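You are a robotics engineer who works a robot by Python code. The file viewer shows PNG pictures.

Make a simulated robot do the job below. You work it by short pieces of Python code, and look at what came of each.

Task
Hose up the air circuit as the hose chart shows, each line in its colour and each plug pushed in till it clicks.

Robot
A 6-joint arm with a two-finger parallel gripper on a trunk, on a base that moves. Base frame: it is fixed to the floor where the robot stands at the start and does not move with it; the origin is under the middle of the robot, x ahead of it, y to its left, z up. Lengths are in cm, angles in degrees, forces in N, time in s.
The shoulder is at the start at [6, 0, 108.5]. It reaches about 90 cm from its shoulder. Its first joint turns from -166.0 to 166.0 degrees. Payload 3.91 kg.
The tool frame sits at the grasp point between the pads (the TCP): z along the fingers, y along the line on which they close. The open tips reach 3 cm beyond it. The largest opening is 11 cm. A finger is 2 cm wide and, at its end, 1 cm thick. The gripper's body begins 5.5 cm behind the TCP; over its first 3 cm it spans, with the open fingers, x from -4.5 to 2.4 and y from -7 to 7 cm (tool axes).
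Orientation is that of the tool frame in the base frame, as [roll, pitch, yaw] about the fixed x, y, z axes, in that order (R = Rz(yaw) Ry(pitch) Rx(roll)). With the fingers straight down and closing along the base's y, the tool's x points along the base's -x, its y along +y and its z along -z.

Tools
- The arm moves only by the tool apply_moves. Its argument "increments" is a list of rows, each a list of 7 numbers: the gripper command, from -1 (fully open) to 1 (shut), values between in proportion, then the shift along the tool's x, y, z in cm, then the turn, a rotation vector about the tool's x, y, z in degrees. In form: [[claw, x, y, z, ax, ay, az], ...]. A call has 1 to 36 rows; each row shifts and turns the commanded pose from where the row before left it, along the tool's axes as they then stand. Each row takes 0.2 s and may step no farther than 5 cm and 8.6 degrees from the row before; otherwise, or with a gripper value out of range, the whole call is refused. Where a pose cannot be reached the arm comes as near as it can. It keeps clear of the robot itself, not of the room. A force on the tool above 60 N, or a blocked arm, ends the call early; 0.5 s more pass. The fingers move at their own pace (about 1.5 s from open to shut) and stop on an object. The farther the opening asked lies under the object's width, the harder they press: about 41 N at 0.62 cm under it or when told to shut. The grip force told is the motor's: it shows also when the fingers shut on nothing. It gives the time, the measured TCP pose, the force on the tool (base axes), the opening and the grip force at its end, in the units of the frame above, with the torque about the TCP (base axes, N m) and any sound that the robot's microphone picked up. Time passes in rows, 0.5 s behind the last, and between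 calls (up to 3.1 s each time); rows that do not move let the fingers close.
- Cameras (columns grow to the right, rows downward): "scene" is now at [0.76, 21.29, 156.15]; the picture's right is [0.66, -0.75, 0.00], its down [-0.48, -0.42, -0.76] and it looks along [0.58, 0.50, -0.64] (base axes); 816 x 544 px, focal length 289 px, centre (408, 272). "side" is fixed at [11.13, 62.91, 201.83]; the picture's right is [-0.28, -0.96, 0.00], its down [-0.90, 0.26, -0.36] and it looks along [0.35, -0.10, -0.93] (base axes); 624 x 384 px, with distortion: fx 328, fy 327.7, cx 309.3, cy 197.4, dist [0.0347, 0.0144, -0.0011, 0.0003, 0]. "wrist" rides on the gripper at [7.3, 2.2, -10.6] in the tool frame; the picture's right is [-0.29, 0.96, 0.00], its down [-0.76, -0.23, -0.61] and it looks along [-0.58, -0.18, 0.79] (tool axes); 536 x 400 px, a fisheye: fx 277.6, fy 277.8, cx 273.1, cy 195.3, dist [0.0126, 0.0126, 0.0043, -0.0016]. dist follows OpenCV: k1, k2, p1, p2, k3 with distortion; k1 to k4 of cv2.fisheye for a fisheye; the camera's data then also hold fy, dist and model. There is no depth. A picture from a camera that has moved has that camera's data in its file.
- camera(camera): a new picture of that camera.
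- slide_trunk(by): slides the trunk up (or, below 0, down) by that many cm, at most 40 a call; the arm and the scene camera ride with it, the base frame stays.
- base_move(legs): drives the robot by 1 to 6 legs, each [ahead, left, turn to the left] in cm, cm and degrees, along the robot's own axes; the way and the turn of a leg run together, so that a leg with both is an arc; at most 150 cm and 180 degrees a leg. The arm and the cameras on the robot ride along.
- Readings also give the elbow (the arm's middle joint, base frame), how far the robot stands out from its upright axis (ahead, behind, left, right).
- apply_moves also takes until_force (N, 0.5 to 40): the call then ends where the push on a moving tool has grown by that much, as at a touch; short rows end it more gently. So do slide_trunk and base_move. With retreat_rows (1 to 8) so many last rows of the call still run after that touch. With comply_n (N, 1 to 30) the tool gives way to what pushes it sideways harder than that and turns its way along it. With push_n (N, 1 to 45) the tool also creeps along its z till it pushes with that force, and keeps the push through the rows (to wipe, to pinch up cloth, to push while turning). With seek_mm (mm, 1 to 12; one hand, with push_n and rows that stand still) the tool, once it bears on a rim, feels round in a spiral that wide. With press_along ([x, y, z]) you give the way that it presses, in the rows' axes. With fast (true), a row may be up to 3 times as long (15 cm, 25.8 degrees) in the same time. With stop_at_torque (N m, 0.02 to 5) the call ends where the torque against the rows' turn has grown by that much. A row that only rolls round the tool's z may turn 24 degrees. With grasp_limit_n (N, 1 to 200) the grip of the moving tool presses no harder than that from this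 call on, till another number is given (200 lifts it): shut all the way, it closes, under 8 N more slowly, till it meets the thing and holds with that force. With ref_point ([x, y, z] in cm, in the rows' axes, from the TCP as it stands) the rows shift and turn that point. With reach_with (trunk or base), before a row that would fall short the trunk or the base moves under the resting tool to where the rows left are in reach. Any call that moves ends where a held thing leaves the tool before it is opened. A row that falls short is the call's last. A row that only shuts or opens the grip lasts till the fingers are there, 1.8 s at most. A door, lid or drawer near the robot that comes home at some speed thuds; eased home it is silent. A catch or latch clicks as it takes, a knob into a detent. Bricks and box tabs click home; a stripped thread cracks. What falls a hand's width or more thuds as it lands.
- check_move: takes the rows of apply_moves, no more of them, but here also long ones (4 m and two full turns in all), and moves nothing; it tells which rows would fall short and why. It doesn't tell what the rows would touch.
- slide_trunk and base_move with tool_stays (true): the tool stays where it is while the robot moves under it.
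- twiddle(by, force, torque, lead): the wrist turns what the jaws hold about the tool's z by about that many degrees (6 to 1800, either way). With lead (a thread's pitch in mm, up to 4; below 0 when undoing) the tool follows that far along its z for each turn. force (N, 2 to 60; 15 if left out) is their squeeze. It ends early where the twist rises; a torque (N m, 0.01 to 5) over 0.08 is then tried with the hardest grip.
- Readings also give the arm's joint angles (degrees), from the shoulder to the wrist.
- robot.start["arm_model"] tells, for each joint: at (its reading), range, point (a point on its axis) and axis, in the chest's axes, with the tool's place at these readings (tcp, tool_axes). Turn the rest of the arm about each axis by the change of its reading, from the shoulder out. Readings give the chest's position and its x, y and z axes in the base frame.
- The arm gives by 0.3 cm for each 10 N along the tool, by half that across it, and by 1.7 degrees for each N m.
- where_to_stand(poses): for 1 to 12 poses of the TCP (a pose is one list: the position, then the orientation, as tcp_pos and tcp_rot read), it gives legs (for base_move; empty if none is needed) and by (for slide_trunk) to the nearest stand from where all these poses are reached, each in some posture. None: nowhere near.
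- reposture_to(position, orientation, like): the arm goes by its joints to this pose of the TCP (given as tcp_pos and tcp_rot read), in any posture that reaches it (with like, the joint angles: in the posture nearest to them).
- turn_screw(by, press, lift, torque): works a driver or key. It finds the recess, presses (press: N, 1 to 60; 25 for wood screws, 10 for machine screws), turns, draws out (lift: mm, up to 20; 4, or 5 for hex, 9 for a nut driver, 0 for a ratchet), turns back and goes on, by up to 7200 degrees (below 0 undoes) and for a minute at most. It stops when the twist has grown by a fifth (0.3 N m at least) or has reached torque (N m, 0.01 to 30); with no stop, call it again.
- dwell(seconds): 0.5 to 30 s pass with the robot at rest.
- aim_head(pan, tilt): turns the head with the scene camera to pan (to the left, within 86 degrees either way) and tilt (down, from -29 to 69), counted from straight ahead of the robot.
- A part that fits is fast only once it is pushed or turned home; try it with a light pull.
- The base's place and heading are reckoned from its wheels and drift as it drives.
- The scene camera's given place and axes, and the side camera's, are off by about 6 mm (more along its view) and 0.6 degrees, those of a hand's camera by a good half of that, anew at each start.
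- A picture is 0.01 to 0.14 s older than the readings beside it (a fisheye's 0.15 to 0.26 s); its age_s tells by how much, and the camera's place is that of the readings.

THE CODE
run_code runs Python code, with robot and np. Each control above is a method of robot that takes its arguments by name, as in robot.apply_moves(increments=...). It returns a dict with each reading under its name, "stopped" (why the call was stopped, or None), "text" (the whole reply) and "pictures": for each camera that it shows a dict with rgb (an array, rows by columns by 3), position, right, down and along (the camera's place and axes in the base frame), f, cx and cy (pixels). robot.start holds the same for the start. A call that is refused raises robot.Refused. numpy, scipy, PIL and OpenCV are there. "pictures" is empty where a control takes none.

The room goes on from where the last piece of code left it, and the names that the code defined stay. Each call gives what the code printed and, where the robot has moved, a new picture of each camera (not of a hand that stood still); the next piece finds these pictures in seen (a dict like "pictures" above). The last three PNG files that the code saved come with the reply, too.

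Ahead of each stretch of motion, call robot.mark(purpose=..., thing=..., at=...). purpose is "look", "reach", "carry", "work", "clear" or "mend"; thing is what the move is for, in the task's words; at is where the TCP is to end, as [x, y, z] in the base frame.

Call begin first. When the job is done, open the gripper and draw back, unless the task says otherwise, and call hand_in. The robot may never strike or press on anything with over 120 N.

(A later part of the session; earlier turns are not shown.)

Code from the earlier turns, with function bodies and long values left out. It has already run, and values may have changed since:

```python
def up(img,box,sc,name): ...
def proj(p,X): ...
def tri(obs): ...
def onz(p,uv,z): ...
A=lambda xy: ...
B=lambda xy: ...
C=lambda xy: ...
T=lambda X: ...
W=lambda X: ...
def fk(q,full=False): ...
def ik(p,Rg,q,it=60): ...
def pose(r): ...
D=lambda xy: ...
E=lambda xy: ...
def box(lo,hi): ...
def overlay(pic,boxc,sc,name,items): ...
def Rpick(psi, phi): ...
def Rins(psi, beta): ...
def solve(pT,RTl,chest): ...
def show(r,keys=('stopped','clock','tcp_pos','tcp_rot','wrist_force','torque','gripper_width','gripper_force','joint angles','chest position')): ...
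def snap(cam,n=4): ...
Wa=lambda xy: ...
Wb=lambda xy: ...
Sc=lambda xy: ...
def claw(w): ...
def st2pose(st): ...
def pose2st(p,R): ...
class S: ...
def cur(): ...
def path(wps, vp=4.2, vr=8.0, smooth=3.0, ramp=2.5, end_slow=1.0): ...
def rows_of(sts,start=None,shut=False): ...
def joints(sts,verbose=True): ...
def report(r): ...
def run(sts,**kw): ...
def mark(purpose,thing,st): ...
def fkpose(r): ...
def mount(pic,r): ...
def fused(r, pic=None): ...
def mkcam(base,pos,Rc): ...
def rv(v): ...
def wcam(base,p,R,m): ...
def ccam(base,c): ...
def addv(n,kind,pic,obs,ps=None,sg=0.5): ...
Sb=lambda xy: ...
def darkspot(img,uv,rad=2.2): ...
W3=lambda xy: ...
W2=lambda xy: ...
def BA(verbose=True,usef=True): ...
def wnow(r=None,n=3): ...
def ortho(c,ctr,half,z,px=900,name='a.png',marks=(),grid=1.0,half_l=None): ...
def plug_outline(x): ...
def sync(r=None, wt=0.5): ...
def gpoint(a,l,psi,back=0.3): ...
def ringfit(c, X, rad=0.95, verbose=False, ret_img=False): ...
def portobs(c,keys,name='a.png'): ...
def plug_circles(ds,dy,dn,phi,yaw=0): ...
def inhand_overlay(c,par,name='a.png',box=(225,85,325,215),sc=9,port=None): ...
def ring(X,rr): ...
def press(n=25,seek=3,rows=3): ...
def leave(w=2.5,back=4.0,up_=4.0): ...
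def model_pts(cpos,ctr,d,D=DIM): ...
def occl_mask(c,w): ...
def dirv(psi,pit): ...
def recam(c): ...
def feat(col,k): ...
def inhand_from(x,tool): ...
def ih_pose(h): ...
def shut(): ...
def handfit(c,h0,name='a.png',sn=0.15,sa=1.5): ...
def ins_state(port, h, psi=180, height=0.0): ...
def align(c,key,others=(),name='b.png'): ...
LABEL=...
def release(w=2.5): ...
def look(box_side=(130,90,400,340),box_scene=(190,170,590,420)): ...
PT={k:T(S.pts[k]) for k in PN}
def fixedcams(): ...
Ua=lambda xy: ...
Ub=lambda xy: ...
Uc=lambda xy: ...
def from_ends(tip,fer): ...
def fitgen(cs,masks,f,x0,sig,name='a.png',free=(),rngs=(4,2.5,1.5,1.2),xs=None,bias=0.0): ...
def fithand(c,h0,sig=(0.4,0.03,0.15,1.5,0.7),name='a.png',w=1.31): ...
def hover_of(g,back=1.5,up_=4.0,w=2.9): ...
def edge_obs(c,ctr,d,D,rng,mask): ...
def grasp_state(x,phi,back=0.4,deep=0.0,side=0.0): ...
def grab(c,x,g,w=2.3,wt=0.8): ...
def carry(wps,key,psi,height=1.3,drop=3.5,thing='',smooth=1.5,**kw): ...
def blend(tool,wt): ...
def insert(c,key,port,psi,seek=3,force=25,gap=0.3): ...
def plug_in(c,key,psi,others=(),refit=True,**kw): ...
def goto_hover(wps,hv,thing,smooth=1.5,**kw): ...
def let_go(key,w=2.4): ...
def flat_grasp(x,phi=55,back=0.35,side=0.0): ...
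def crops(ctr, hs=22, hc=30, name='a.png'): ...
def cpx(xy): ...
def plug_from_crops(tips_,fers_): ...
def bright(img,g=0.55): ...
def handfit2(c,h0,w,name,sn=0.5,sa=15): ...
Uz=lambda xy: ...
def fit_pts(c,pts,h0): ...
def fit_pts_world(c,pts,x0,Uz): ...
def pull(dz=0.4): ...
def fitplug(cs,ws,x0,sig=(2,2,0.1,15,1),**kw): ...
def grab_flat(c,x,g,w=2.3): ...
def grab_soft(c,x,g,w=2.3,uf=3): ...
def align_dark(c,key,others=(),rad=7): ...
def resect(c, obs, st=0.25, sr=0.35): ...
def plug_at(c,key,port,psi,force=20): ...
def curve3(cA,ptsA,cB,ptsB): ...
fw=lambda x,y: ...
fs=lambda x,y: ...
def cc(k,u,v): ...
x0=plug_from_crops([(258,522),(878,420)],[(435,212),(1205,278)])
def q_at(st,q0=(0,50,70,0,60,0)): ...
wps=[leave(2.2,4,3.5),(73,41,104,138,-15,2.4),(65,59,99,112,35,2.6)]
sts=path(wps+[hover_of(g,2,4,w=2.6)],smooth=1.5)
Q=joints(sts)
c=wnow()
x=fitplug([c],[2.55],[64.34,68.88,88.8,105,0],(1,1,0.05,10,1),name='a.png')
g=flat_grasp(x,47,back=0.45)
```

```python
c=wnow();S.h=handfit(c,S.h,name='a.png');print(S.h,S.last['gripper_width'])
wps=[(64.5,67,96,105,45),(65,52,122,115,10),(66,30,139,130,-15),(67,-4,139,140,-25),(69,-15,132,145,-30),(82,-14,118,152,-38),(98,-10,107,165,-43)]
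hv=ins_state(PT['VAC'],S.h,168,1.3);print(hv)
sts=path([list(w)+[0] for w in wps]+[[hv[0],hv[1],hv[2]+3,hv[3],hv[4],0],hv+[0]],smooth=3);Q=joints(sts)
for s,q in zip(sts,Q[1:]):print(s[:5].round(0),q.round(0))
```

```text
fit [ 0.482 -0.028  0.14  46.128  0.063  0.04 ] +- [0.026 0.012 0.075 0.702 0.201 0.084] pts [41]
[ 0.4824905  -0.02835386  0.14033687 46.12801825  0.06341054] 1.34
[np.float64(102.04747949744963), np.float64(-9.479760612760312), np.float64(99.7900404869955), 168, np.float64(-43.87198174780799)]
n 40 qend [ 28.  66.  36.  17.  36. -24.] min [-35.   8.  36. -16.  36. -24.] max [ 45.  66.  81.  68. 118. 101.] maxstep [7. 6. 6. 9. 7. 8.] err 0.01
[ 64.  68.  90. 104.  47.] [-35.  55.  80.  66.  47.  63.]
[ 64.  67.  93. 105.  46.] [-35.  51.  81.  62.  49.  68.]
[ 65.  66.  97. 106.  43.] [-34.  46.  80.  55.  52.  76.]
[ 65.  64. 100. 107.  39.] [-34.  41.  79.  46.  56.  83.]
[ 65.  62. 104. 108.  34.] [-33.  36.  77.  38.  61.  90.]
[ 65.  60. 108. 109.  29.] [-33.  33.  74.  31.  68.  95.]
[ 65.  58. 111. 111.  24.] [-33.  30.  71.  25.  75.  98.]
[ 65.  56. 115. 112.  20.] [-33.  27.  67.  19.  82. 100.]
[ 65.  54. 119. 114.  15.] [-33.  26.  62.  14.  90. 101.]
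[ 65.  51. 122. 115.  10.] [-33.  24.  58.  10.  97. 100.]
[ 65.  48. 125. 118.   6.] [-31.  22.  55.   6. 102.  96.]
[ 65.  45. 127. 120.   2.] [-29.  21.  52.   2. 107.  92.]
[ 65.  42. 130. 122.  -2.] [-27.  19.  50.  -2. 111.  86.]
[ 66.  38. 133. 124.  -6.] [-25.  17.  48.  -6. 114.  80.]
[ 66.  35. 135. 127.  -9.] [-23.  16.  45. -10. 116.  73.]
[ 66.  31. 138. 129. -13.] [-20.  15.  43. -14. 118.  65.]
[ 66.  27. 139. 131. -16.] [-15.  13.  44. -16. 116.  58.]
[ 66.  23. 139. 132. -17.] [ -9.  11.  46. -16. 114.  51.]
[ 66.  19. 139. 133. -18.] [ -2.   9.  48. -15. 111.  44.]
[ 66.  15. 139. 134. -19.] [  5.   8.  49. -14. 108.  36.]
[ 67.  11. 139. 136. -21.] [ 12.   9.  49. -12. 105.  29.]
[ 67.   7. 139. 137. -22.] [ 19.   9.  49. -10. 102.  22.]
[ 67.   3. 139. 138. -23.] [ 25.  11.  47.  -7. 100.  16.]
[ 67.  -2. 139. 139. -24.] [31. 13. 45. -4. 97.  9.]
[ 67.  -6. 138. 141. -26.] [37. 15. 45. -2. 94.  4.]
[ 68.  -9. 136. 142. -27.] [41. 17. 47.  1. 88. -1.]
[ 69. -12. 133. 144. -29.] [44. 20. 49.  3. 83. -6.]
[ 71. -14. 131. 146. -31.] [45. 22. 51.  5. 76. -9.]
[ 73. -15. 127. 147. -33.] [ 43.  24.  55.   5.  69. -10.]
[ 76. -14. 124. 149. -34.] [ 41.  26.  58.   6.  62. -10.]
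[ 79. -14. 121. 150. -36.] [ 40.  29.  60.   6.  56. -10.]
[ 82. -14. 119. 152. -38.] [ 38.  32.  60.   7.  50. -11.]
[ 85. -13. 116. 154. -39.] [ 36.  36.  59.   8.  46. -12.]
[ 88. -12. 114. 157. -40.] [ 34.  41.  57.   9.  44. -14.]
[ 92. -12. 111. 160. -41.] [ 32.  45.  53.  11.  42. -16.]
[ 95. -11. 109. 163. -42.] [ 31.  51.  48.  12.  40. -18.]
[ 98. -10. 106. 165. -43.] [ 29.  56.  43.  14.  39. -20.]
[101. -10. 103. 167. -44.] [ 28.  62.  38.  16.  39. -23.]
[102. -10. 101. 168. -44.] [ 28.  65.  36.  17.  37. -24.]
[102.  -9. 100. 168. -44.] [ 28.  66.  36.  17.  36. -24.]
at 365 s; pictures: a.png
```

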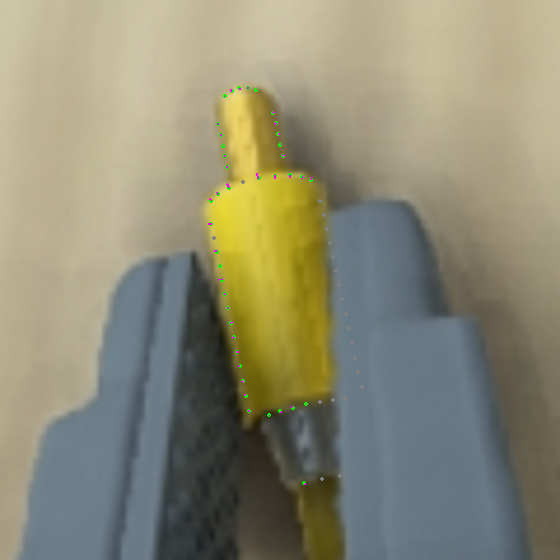

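```python
wps=[(64.5,67,96,105,44),(65,54,120,117,-2),(66,34,136,130,-28),(67,-2,137,140,-32),(68,-14,135,145,-34)]
sts=path([list(w)+[0] for w in wps],smooth=3,end_slow=2);Q=joints(sts)
if Q[:,4].max()<112:
    mark('carry','yellow plug of line 9 to '+LABEL['VAC'],ins_state(PT['VAC'],S.h,168,1.3))
    r=run(sts)
    c=look(box_side=(230,60,430,250),box_scene=(380,80,640,360))
```

```text
n 29 qend [ 47.  18.  50.   6.  78. -10.] min [-40.   1.  50. -29.  47. -10.] max [ 47.  56.  80.  68. 109. 106.] maxstep [ 8.  5.  5. 11.  8. 10.] err 0.01
t 371.9 stop None | meas [ 68.66 -14.   134.89 145.09 -33.7 ] d [ 0.66 -0.   -0.11  0.09  0.3 ] | F [-0.6 -0.6 -0.9] Tq [0.02 0.03 0.  ] w 1.34 41.5 | q [46.1, 18.8, 0.0, 49.2, 5.5, 78.7, -9.1] chest z 108.45
   + stopped None
   + text clock: 371.9
tcp_pos: [64.03, 24.01, 136.66]
tcp_rot: [179.9, 33.7, 176.5]
wrist_force: [-0.2, -0.8, -0.9]
torque: [0.0, 0.03, 0.0]
gripper_width: 1.34
gripper_force: 41.5
joint angles: [46.1, 18.8, 0.0, 49.2, 5.5, 78.7, -9.1]
elbow: [21.02, 32.06, 144.07]
joints allow a turn about the tool's z of: [180.0, -160.0]
trunk travel left (down, up): [-52.5, 6.5]
robot x, y, heading: [7.25, 30.72, 33.0]
stands out: [46.7, 29.6, 29.6, 40.3]
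chest position: [7.52, 30.76, 108.45]
chest axes: [[0.8393, 0.5437, -0.0003], [-0.5437, 0.8393, 0.0002], [0.0004, 0.0, 1.0]]
head pan, tilt: [-13.9, 48.0]
   + clock 371.9
   + tcp_pos [64.03, 24.01, 136.66]
   + tcp_rot [179.9, 33.7, 176.5]
   + wrist_force [-0.2, -0.8, -0.9]
   + torque [0.0, 0.03, 0.0]
   + gripper_width 1.34
   + gripper_force 41.5
   + joint angles [46.1, 18.8, 0.0, 49.2, 5.5, 78.7, -9.1]
   + elbow [21.02, 32.06, 144.07]
   + joints allow a turn about the tool's z of [180.0, -160.0]
   + trunk travel left (down, up) [-52.5, 6.5]
   + robot x, y, heading [7.25, 30.72, 33.0]
   + stands out [46.7, 29.6, 29.6, 40.3]
   + chest position [7.52, 30.76, 108.45]
   + chest axes [[0.8393, 0.5437, -0.0003], [-0.5437, 0.8393, 0.0002], [0.0004, 0.0, 1.0]]
   + head pan, tilt [-13.9, 48.0]
   + pictures {}
at 373 s; pictures: scene, wrist, side, a.png, b.png, c.png
```

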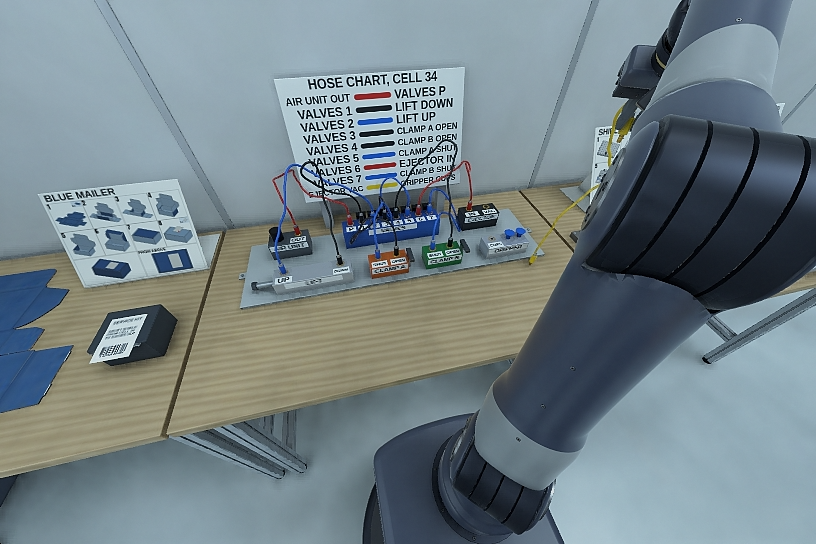

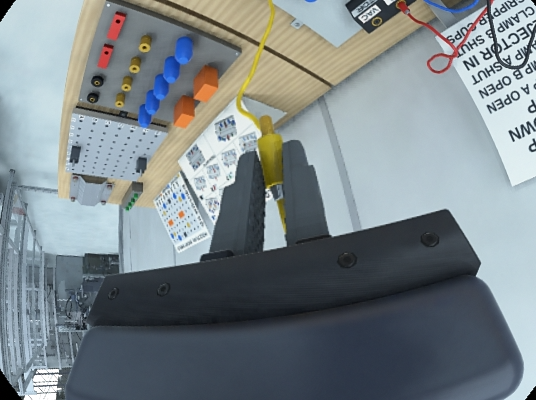

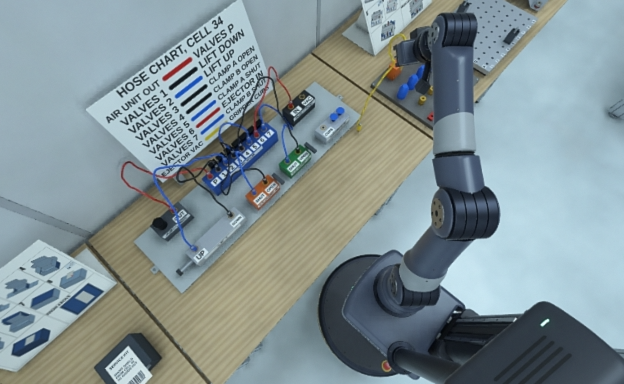

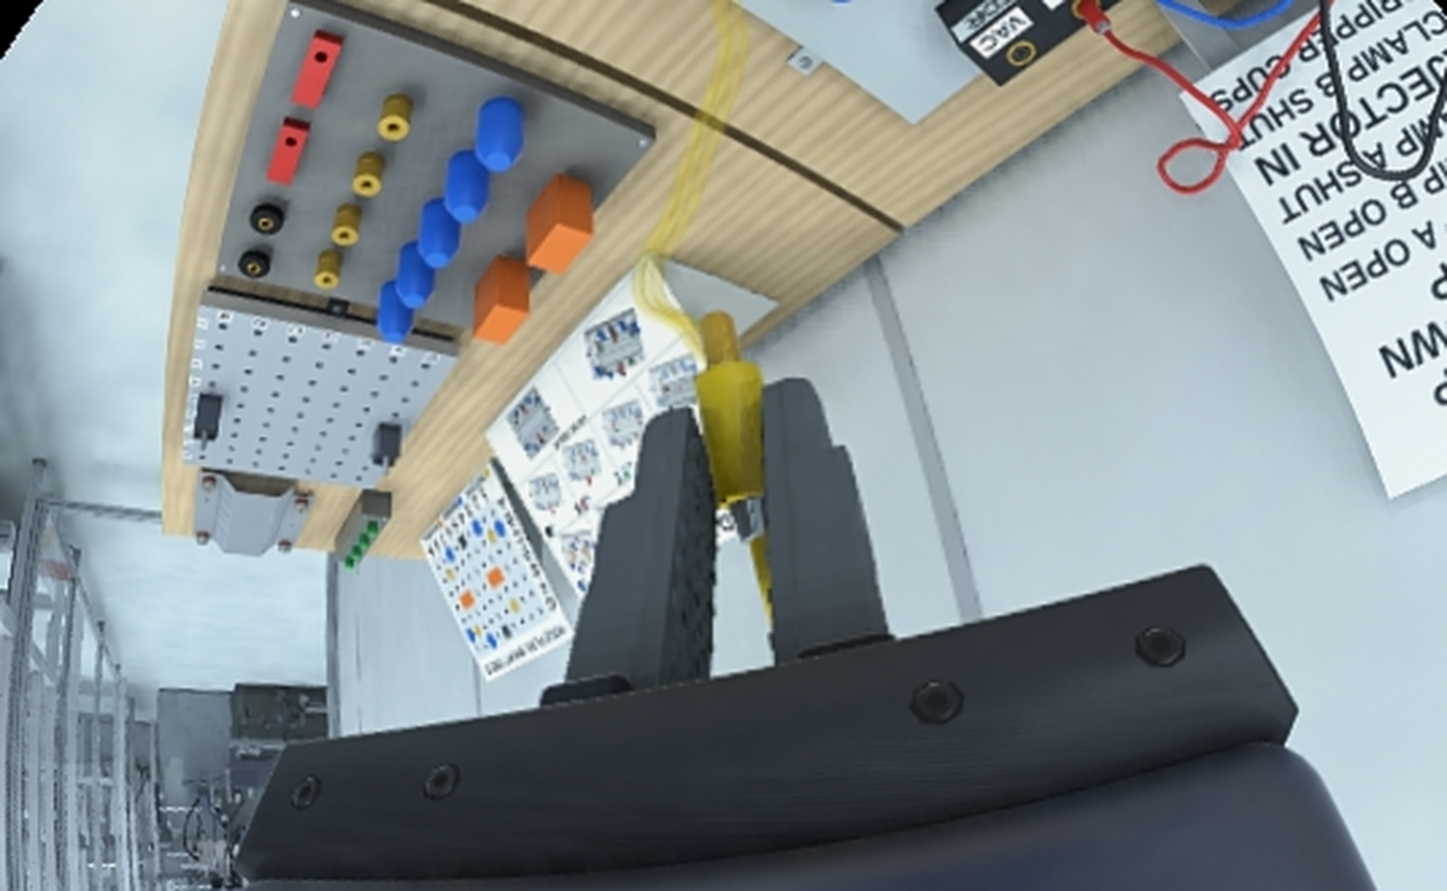

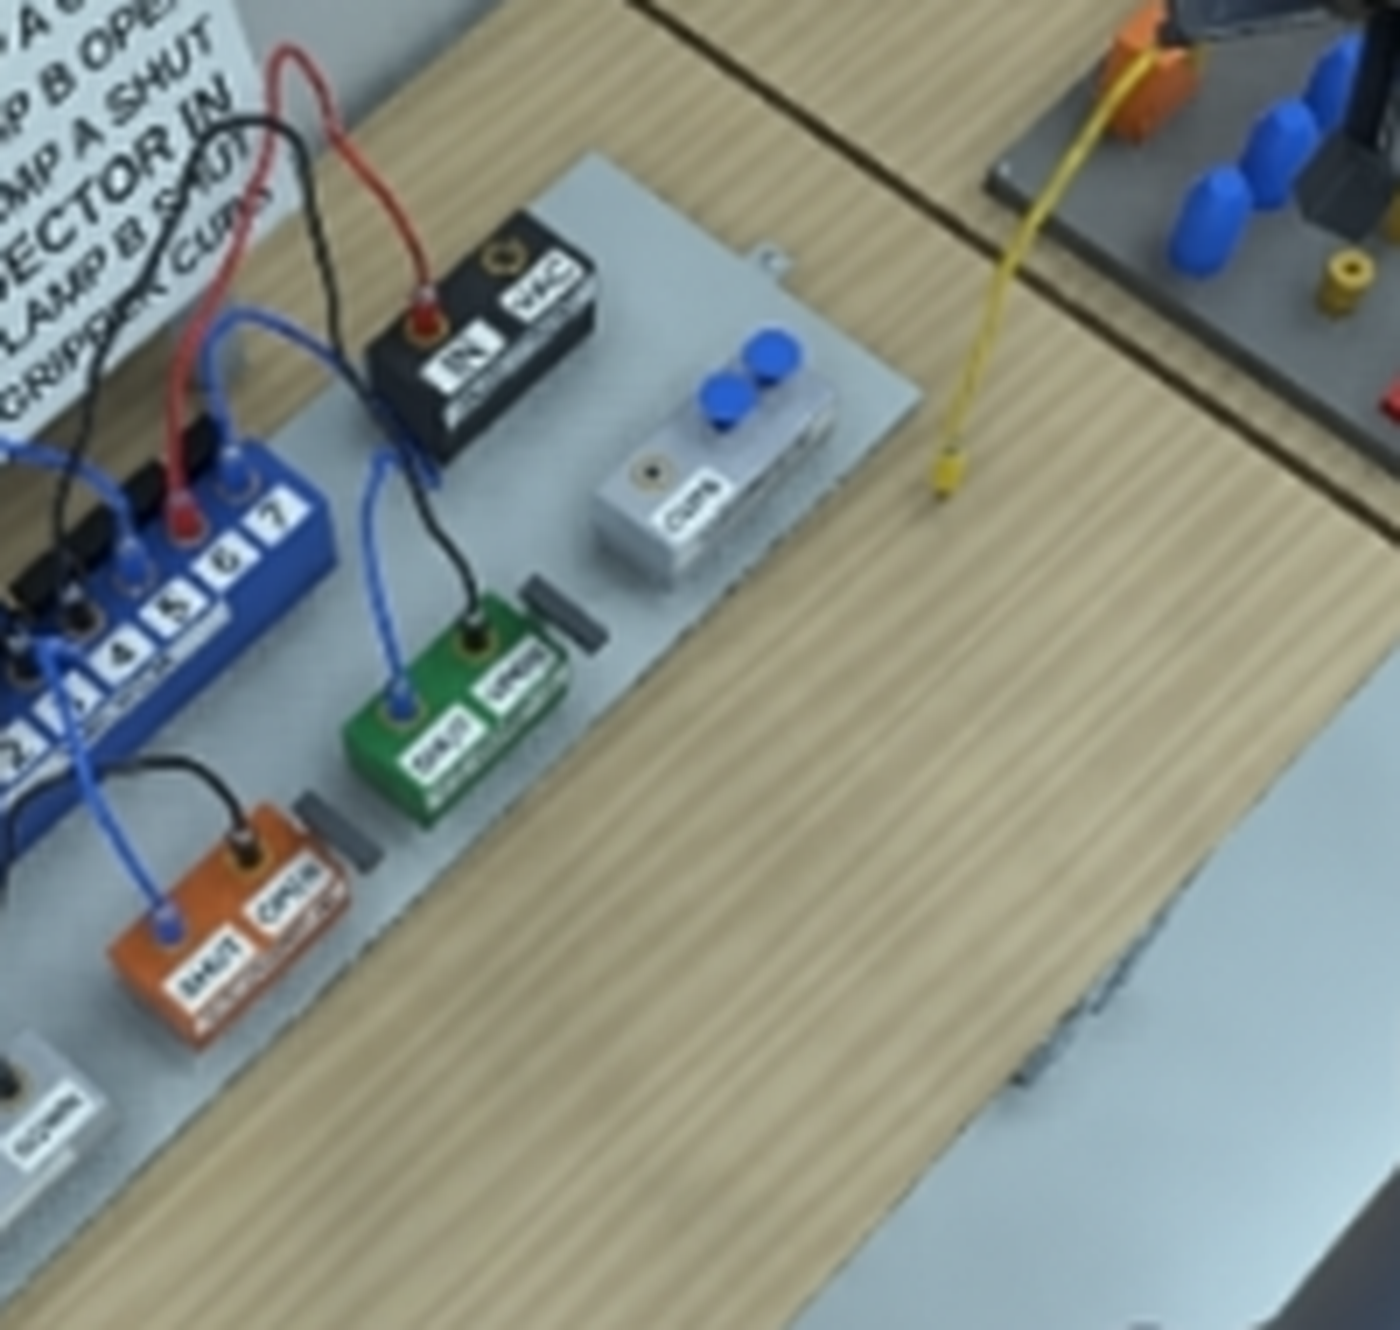

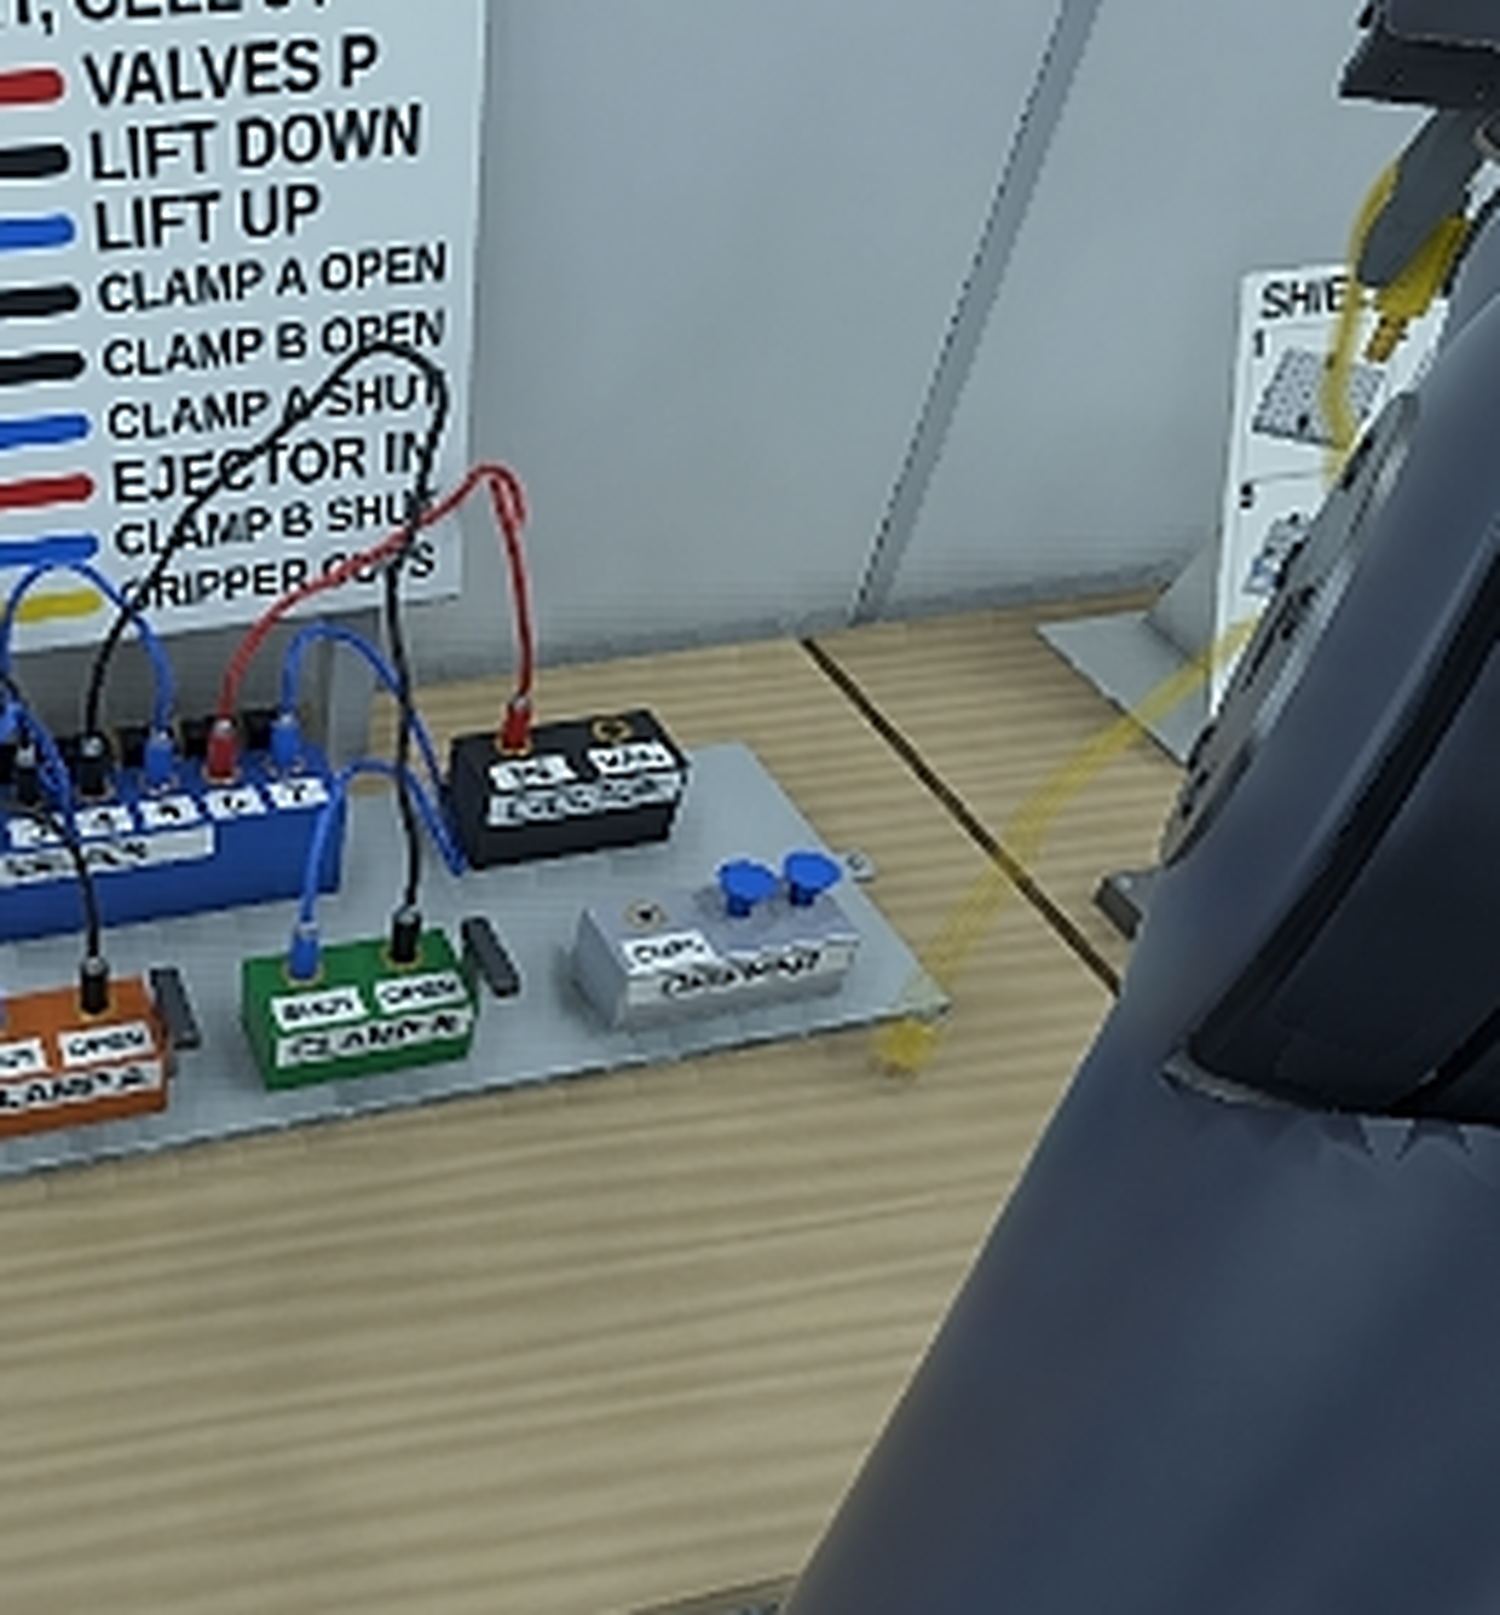

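```python
crops([75,-16,92],hs=25,hc=30,name='a.png')
sd,sc=fixedcams()
for nm,(u,v) in dict(plate_corner=(922,395),block_fr=(838,395),seam=(1100,330),tray=(985,185),blue=(1200,255)).items():
    print(nm,T(onz(sd,(230+u/7-0.5,60+v/7-0.5),{'block_fr':93.6}.get(nm,88.5))).round(1))
```

```text
plate_corner [ 81.1 -22.5  88.5]
block_fr [ 82.8 -16.1  93.6]
seam [ 76.3 -32.9  88.5]
tray [ 87.9 -36.4  88.5]
blue [ 75.3 -41.1  88.5]
at 373 s; pictures: a.png
```

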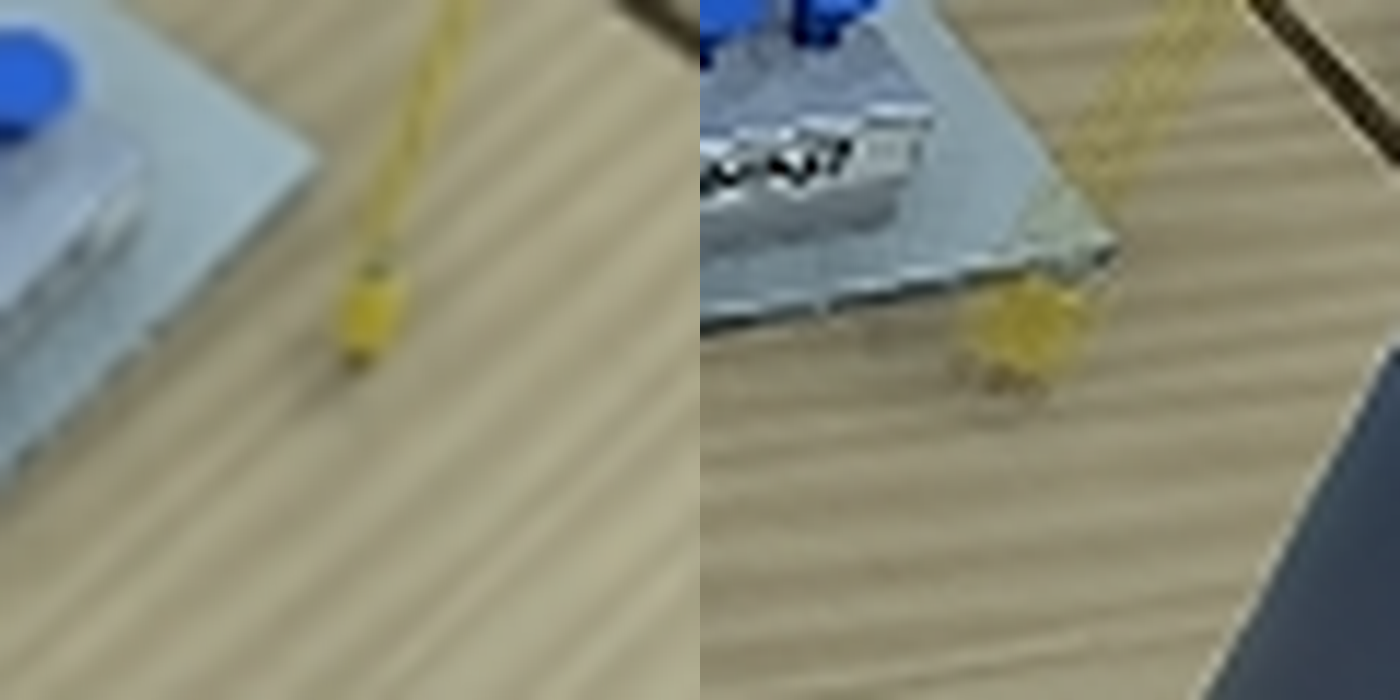

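```python
x0=plug_from_crops([(355,368),(1000,385)],[(378,258),(1052,262)])
print(tri([cpx(q) for q in [(355,368),(1000,385)]]), T(tri([cpx(q) for q in [(355,368),(1000,385)]])[0]))
c=wnow();up(c['rgb'],(150,0,400,260),4,'a.png')
```

```text
[ 75.77 -16.35  92.75 135.03 -74.69] len 3.88 [0.62 0.62 0.78 0.78]
(array([72.59313541, 25.74817643, 90.62467518]), [0.6209892443395131, 0.620989244339518]) [ 75.3577835  -15.9353809   90.62467518]
at 375 s; pictures: a.png
```

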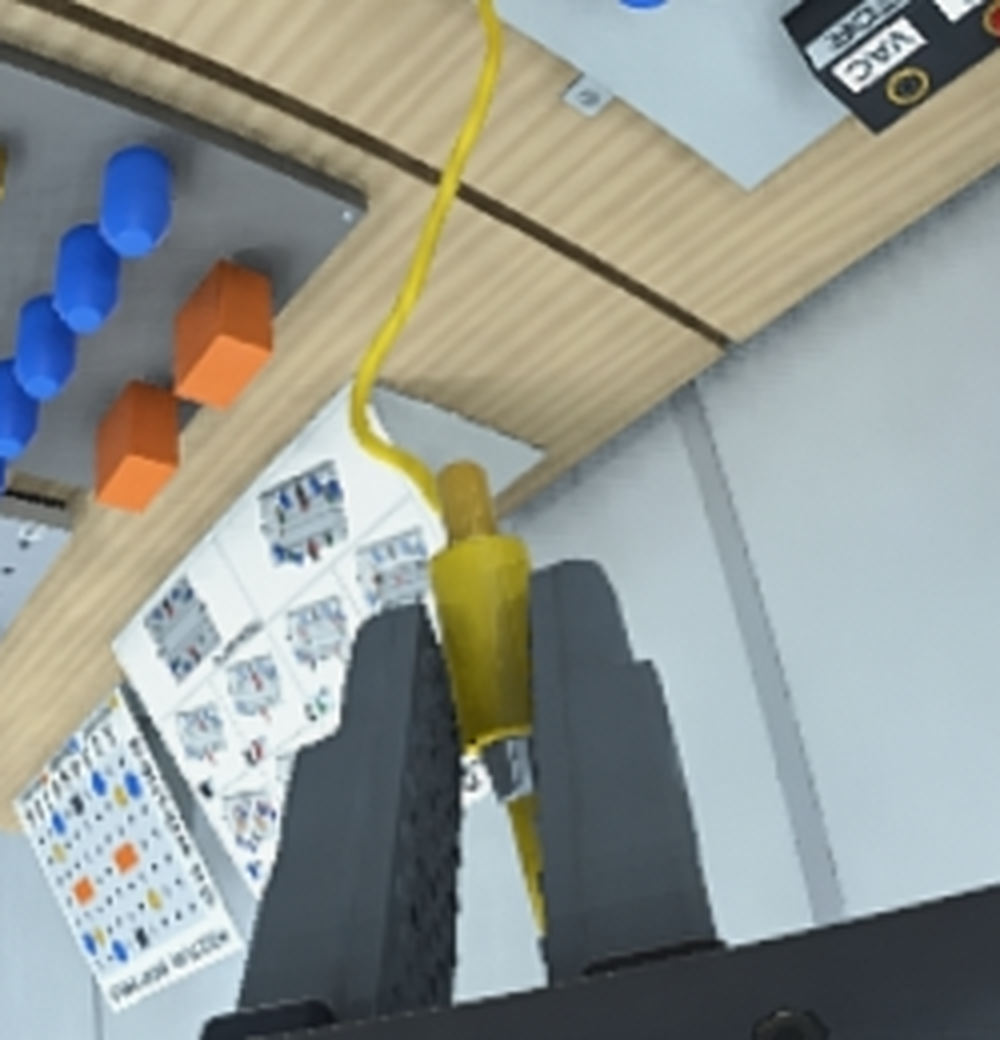

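```python
r=carry([(64.5,-17.5,134,145,-34),(64.5,-18,131,146,-35),(78,-16.5,128,150,-38),(90,-13.5,120,157,-41),(99.5,-10.5,108,165,-43)],'VAC',168,drop=3,thing='yellow plug of line 9',smooth=1.2,vp=3.6)
c=look(box_side=(240,50,420,220),box_scene=(400,130,620,330))
```

```text
n 19 qend [ 28.  66.  36.  17.  36. -24.] min [ 28.  17.  35.   6.  36. -24.] max [54. 66. 57. 17. 79. -9.] maxstep [3. 4. 6. 2. 5. 4.] err 0.01
t 379.6 stop None | meas [102.76  -9.24  99.52 168.54 -43.5 ] d [ 0.71  0.24 -0.27  0.54  0.37] | F [-0.3 -0.1 -0.3] Tq [ 0.    0.   -0.01] w 1.34 41.1 | q [27.6, 67.0, 0.0, 34.1, 16.9, 37.4, -24.1] chest z 108.47
   + stopped None
   + text clock: 379.6
tcp_pos: [90.48, 45.03, 100.95]
tcp_rot: [179.7, 43.5, -160.2]
wrist_force: [-0.2, -0.2, -0.3]
torque: [0.0, 0.0, -0.01]
gripper_width: 1.34
gripper_force: 41.1
joint angles: [27.6, 67.0, 0.0, 34.1, 16.9, 37.4, -24.1]
elbow: [44.77, 37.23, 125.51]
joints allow a turn about the tool's z of: [190.0, -150.0]
trunk travel left (down, up): [-52.5, 6.5]
robot x, y, heading: [7.25, 30.72, 33.0]
stands out: [80.3, 29.6, 29.6, 38.2]
chest position: [7.66, 30.79, 108.47]
chest axes: [[0.8392, 0.5438, -0.0012], [-0.5438, 0.8392, 0.0003], [0.0012, 0.0004, 1.0]]
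head pan, tilt: [-13.9, 48.0]
   + clock 379.6
   + tcp_pos [90.48, 45.03, 100.95]
   + tcp_rot [179.7, 43.5, -160.2]
   + wrist_force [-0.2, -0.2, -0.3]
   + torque [0.0, 0.0, -0.01]
   + gripper_width 1.34
   + gripper_force 41.1
   + joint angles [27.6, 67.0, 0.0, 34.1, 16.9, 37.4, -24.1]
   + elbow [44.77, 37.23, 125.51]
   + joints allow a turn about the tool's z of [190.0, -150.0]
   + trunk travel left (down, up) [-52.5, 6.5]
   + robot x, y, heading [7.25, 30.72, 33.0]
   + stands out [80.3, 29.6, 29.6, 38.2]
   + chest position [7.66, 30.79, 108.47]
   + chest axes [[0.8392, 0.5438, -0.0012], [-0.5438, 0.8392, 0.0003], [0.0012, 0.0004, 1.0]]
   + head pan, tilt [-13.9, 48.0]
   + pictures {}
at 380 s; pictures: scene, wrist, side, a.png, b.png, c.png
```

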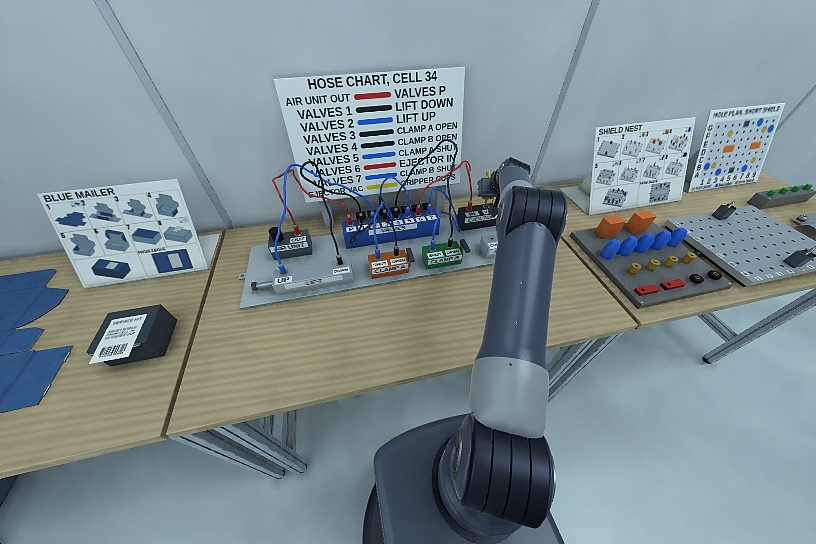

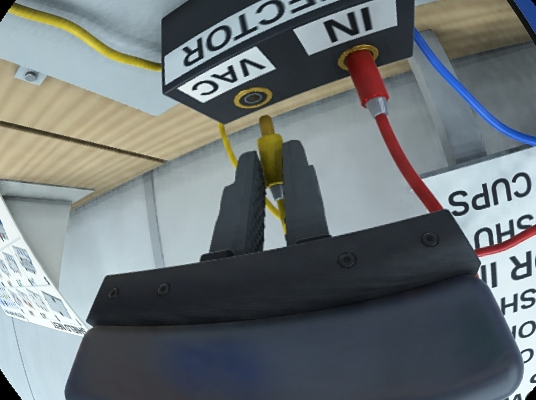

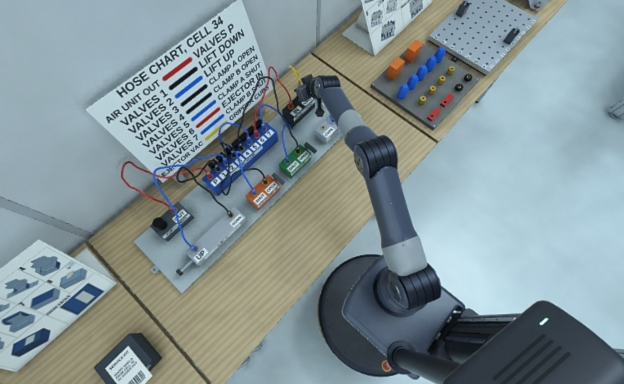

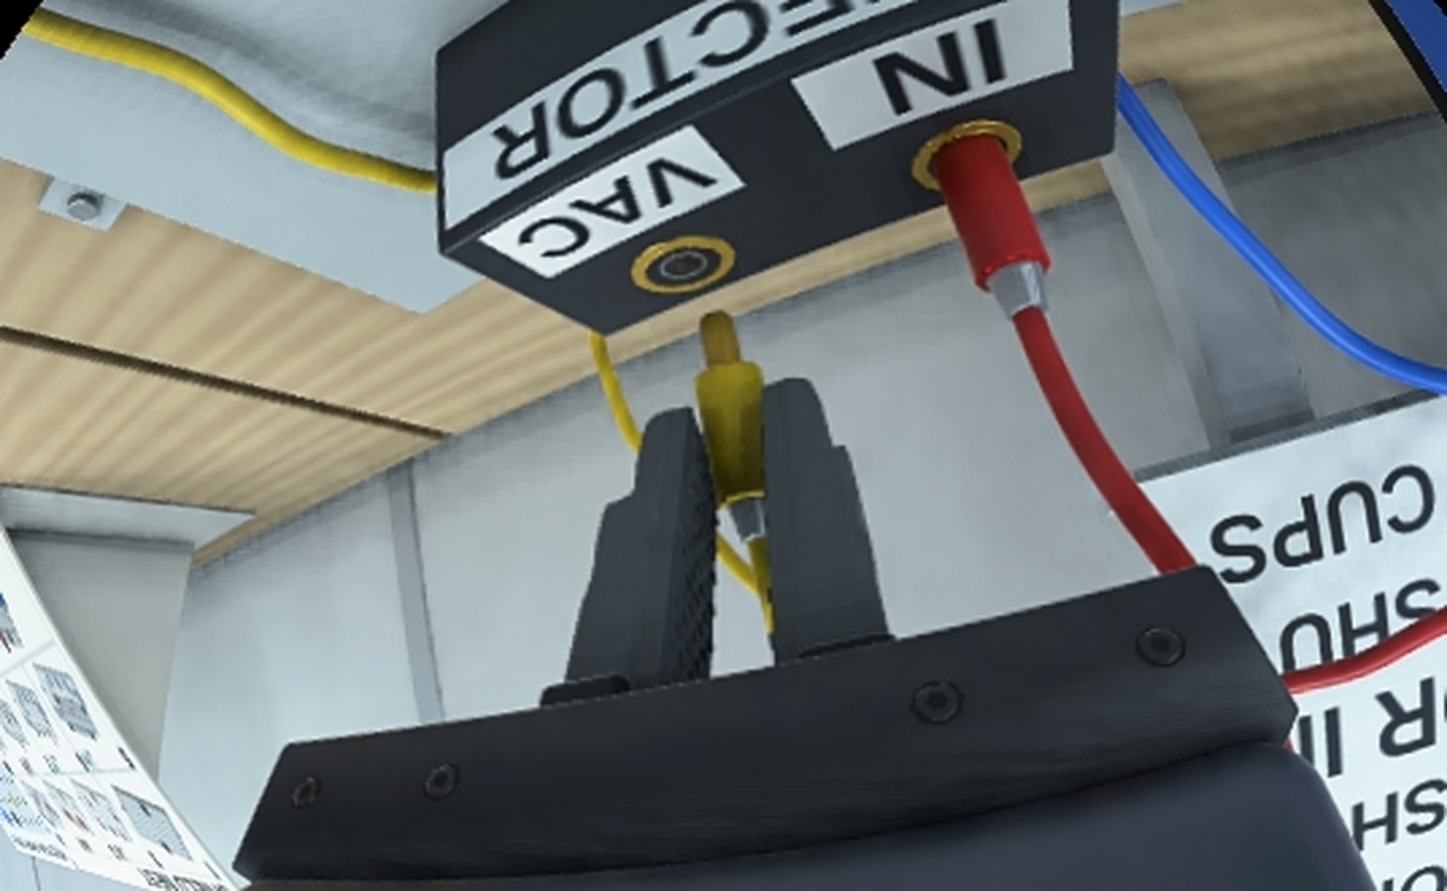

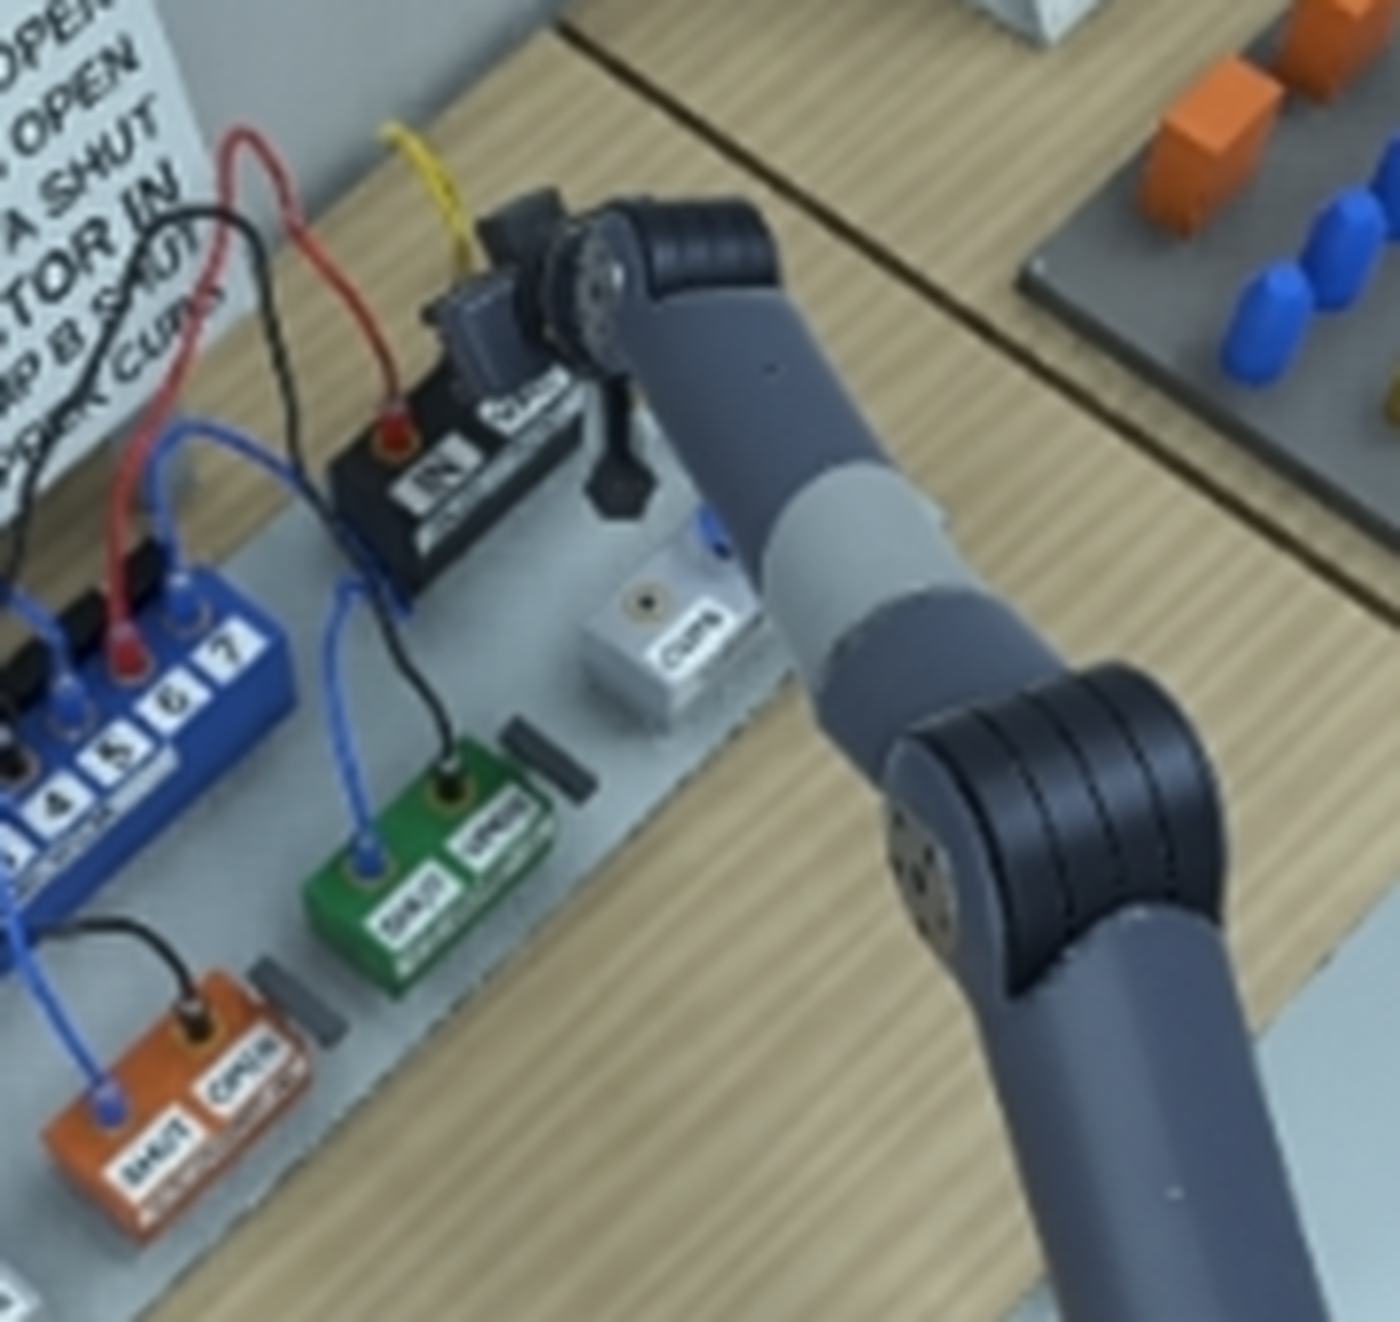

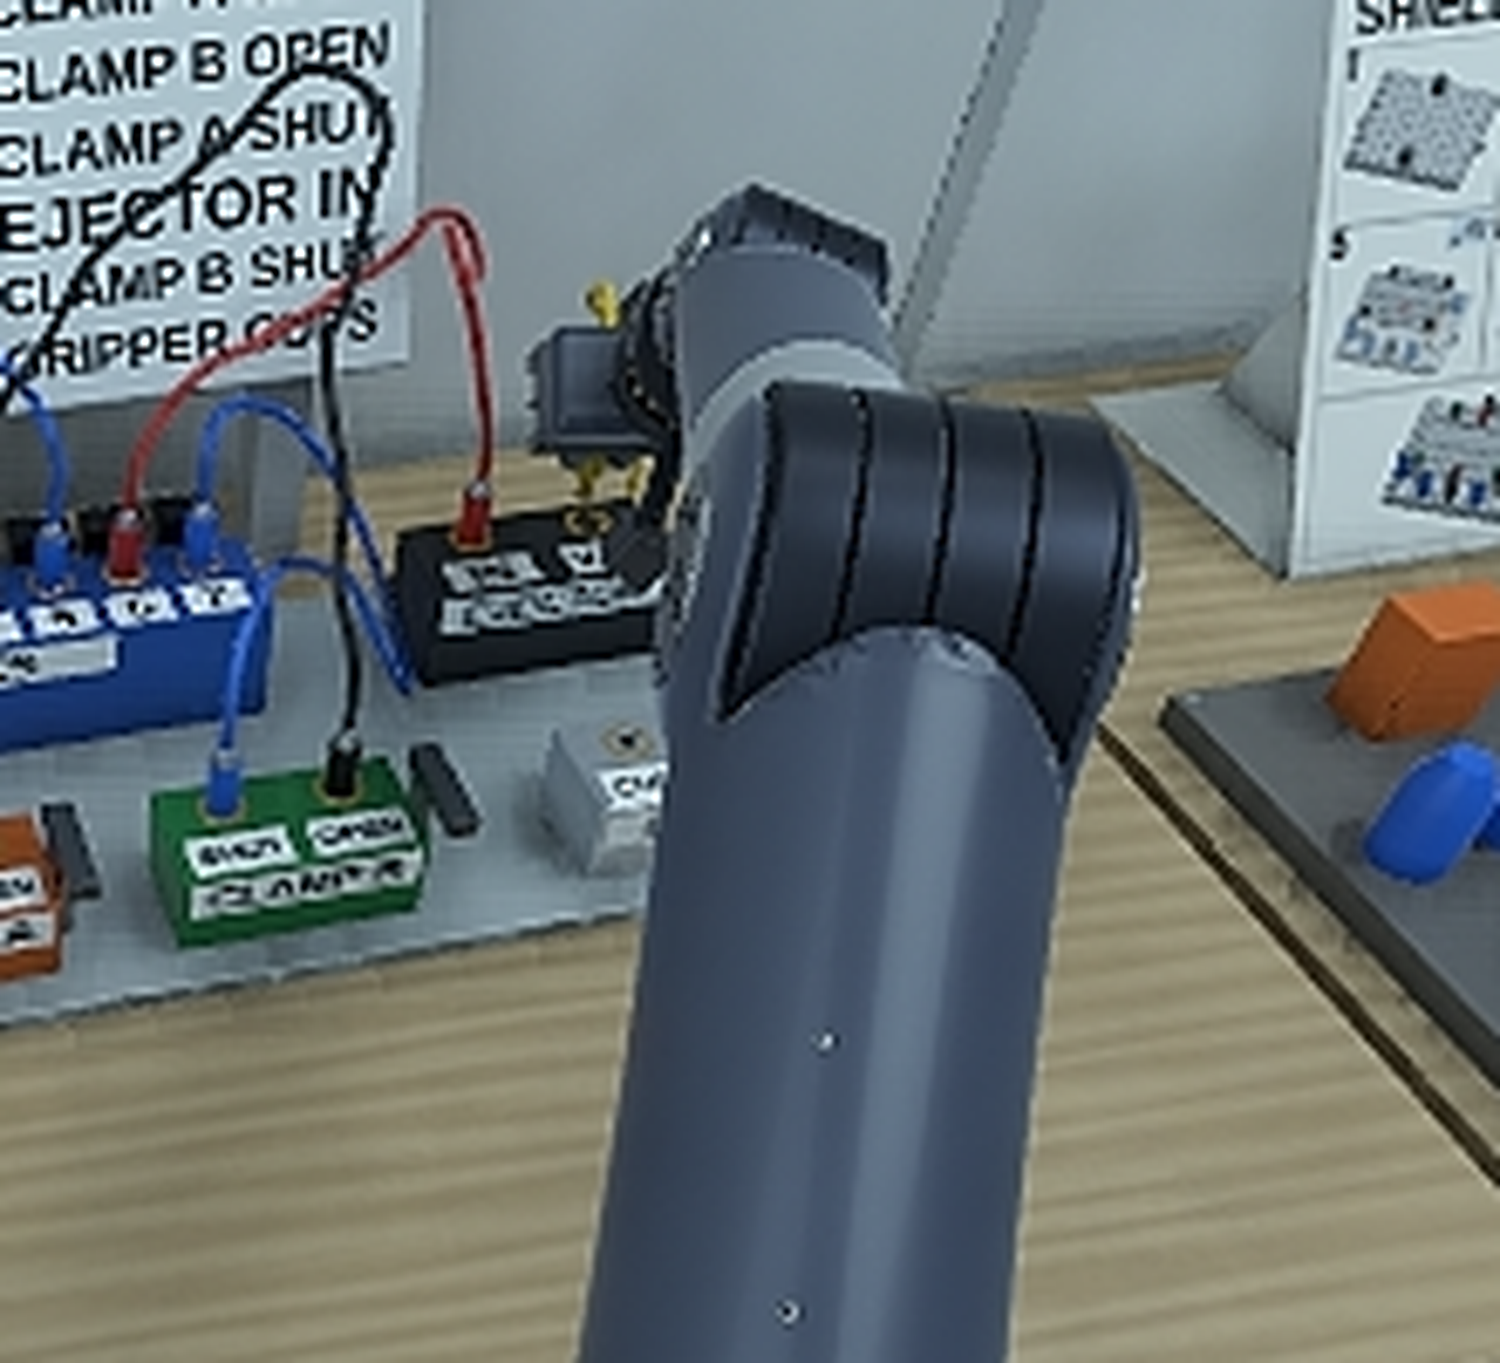

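```python
c=wnow()
S.h=handfit(c,S.h,name='b.png',sn=0.06,sa=0.6)
for k in ['VAC','IN']:print(k,proj(c,S.pts[k][None]).round(1))
up(c['rgb'],(220,30,390,150),8,'a.png')
```

```text
fit [ 0.466 -0.02   0.146 45.628  0.077  0.009] +- [0.02  0.01  0.046 0.501 0.2   0.083] pts [40]
VAC [[251.7  98.1]]
IN [[356.5  57.9]]
at 380 s; pictures: b.png, a.png
```

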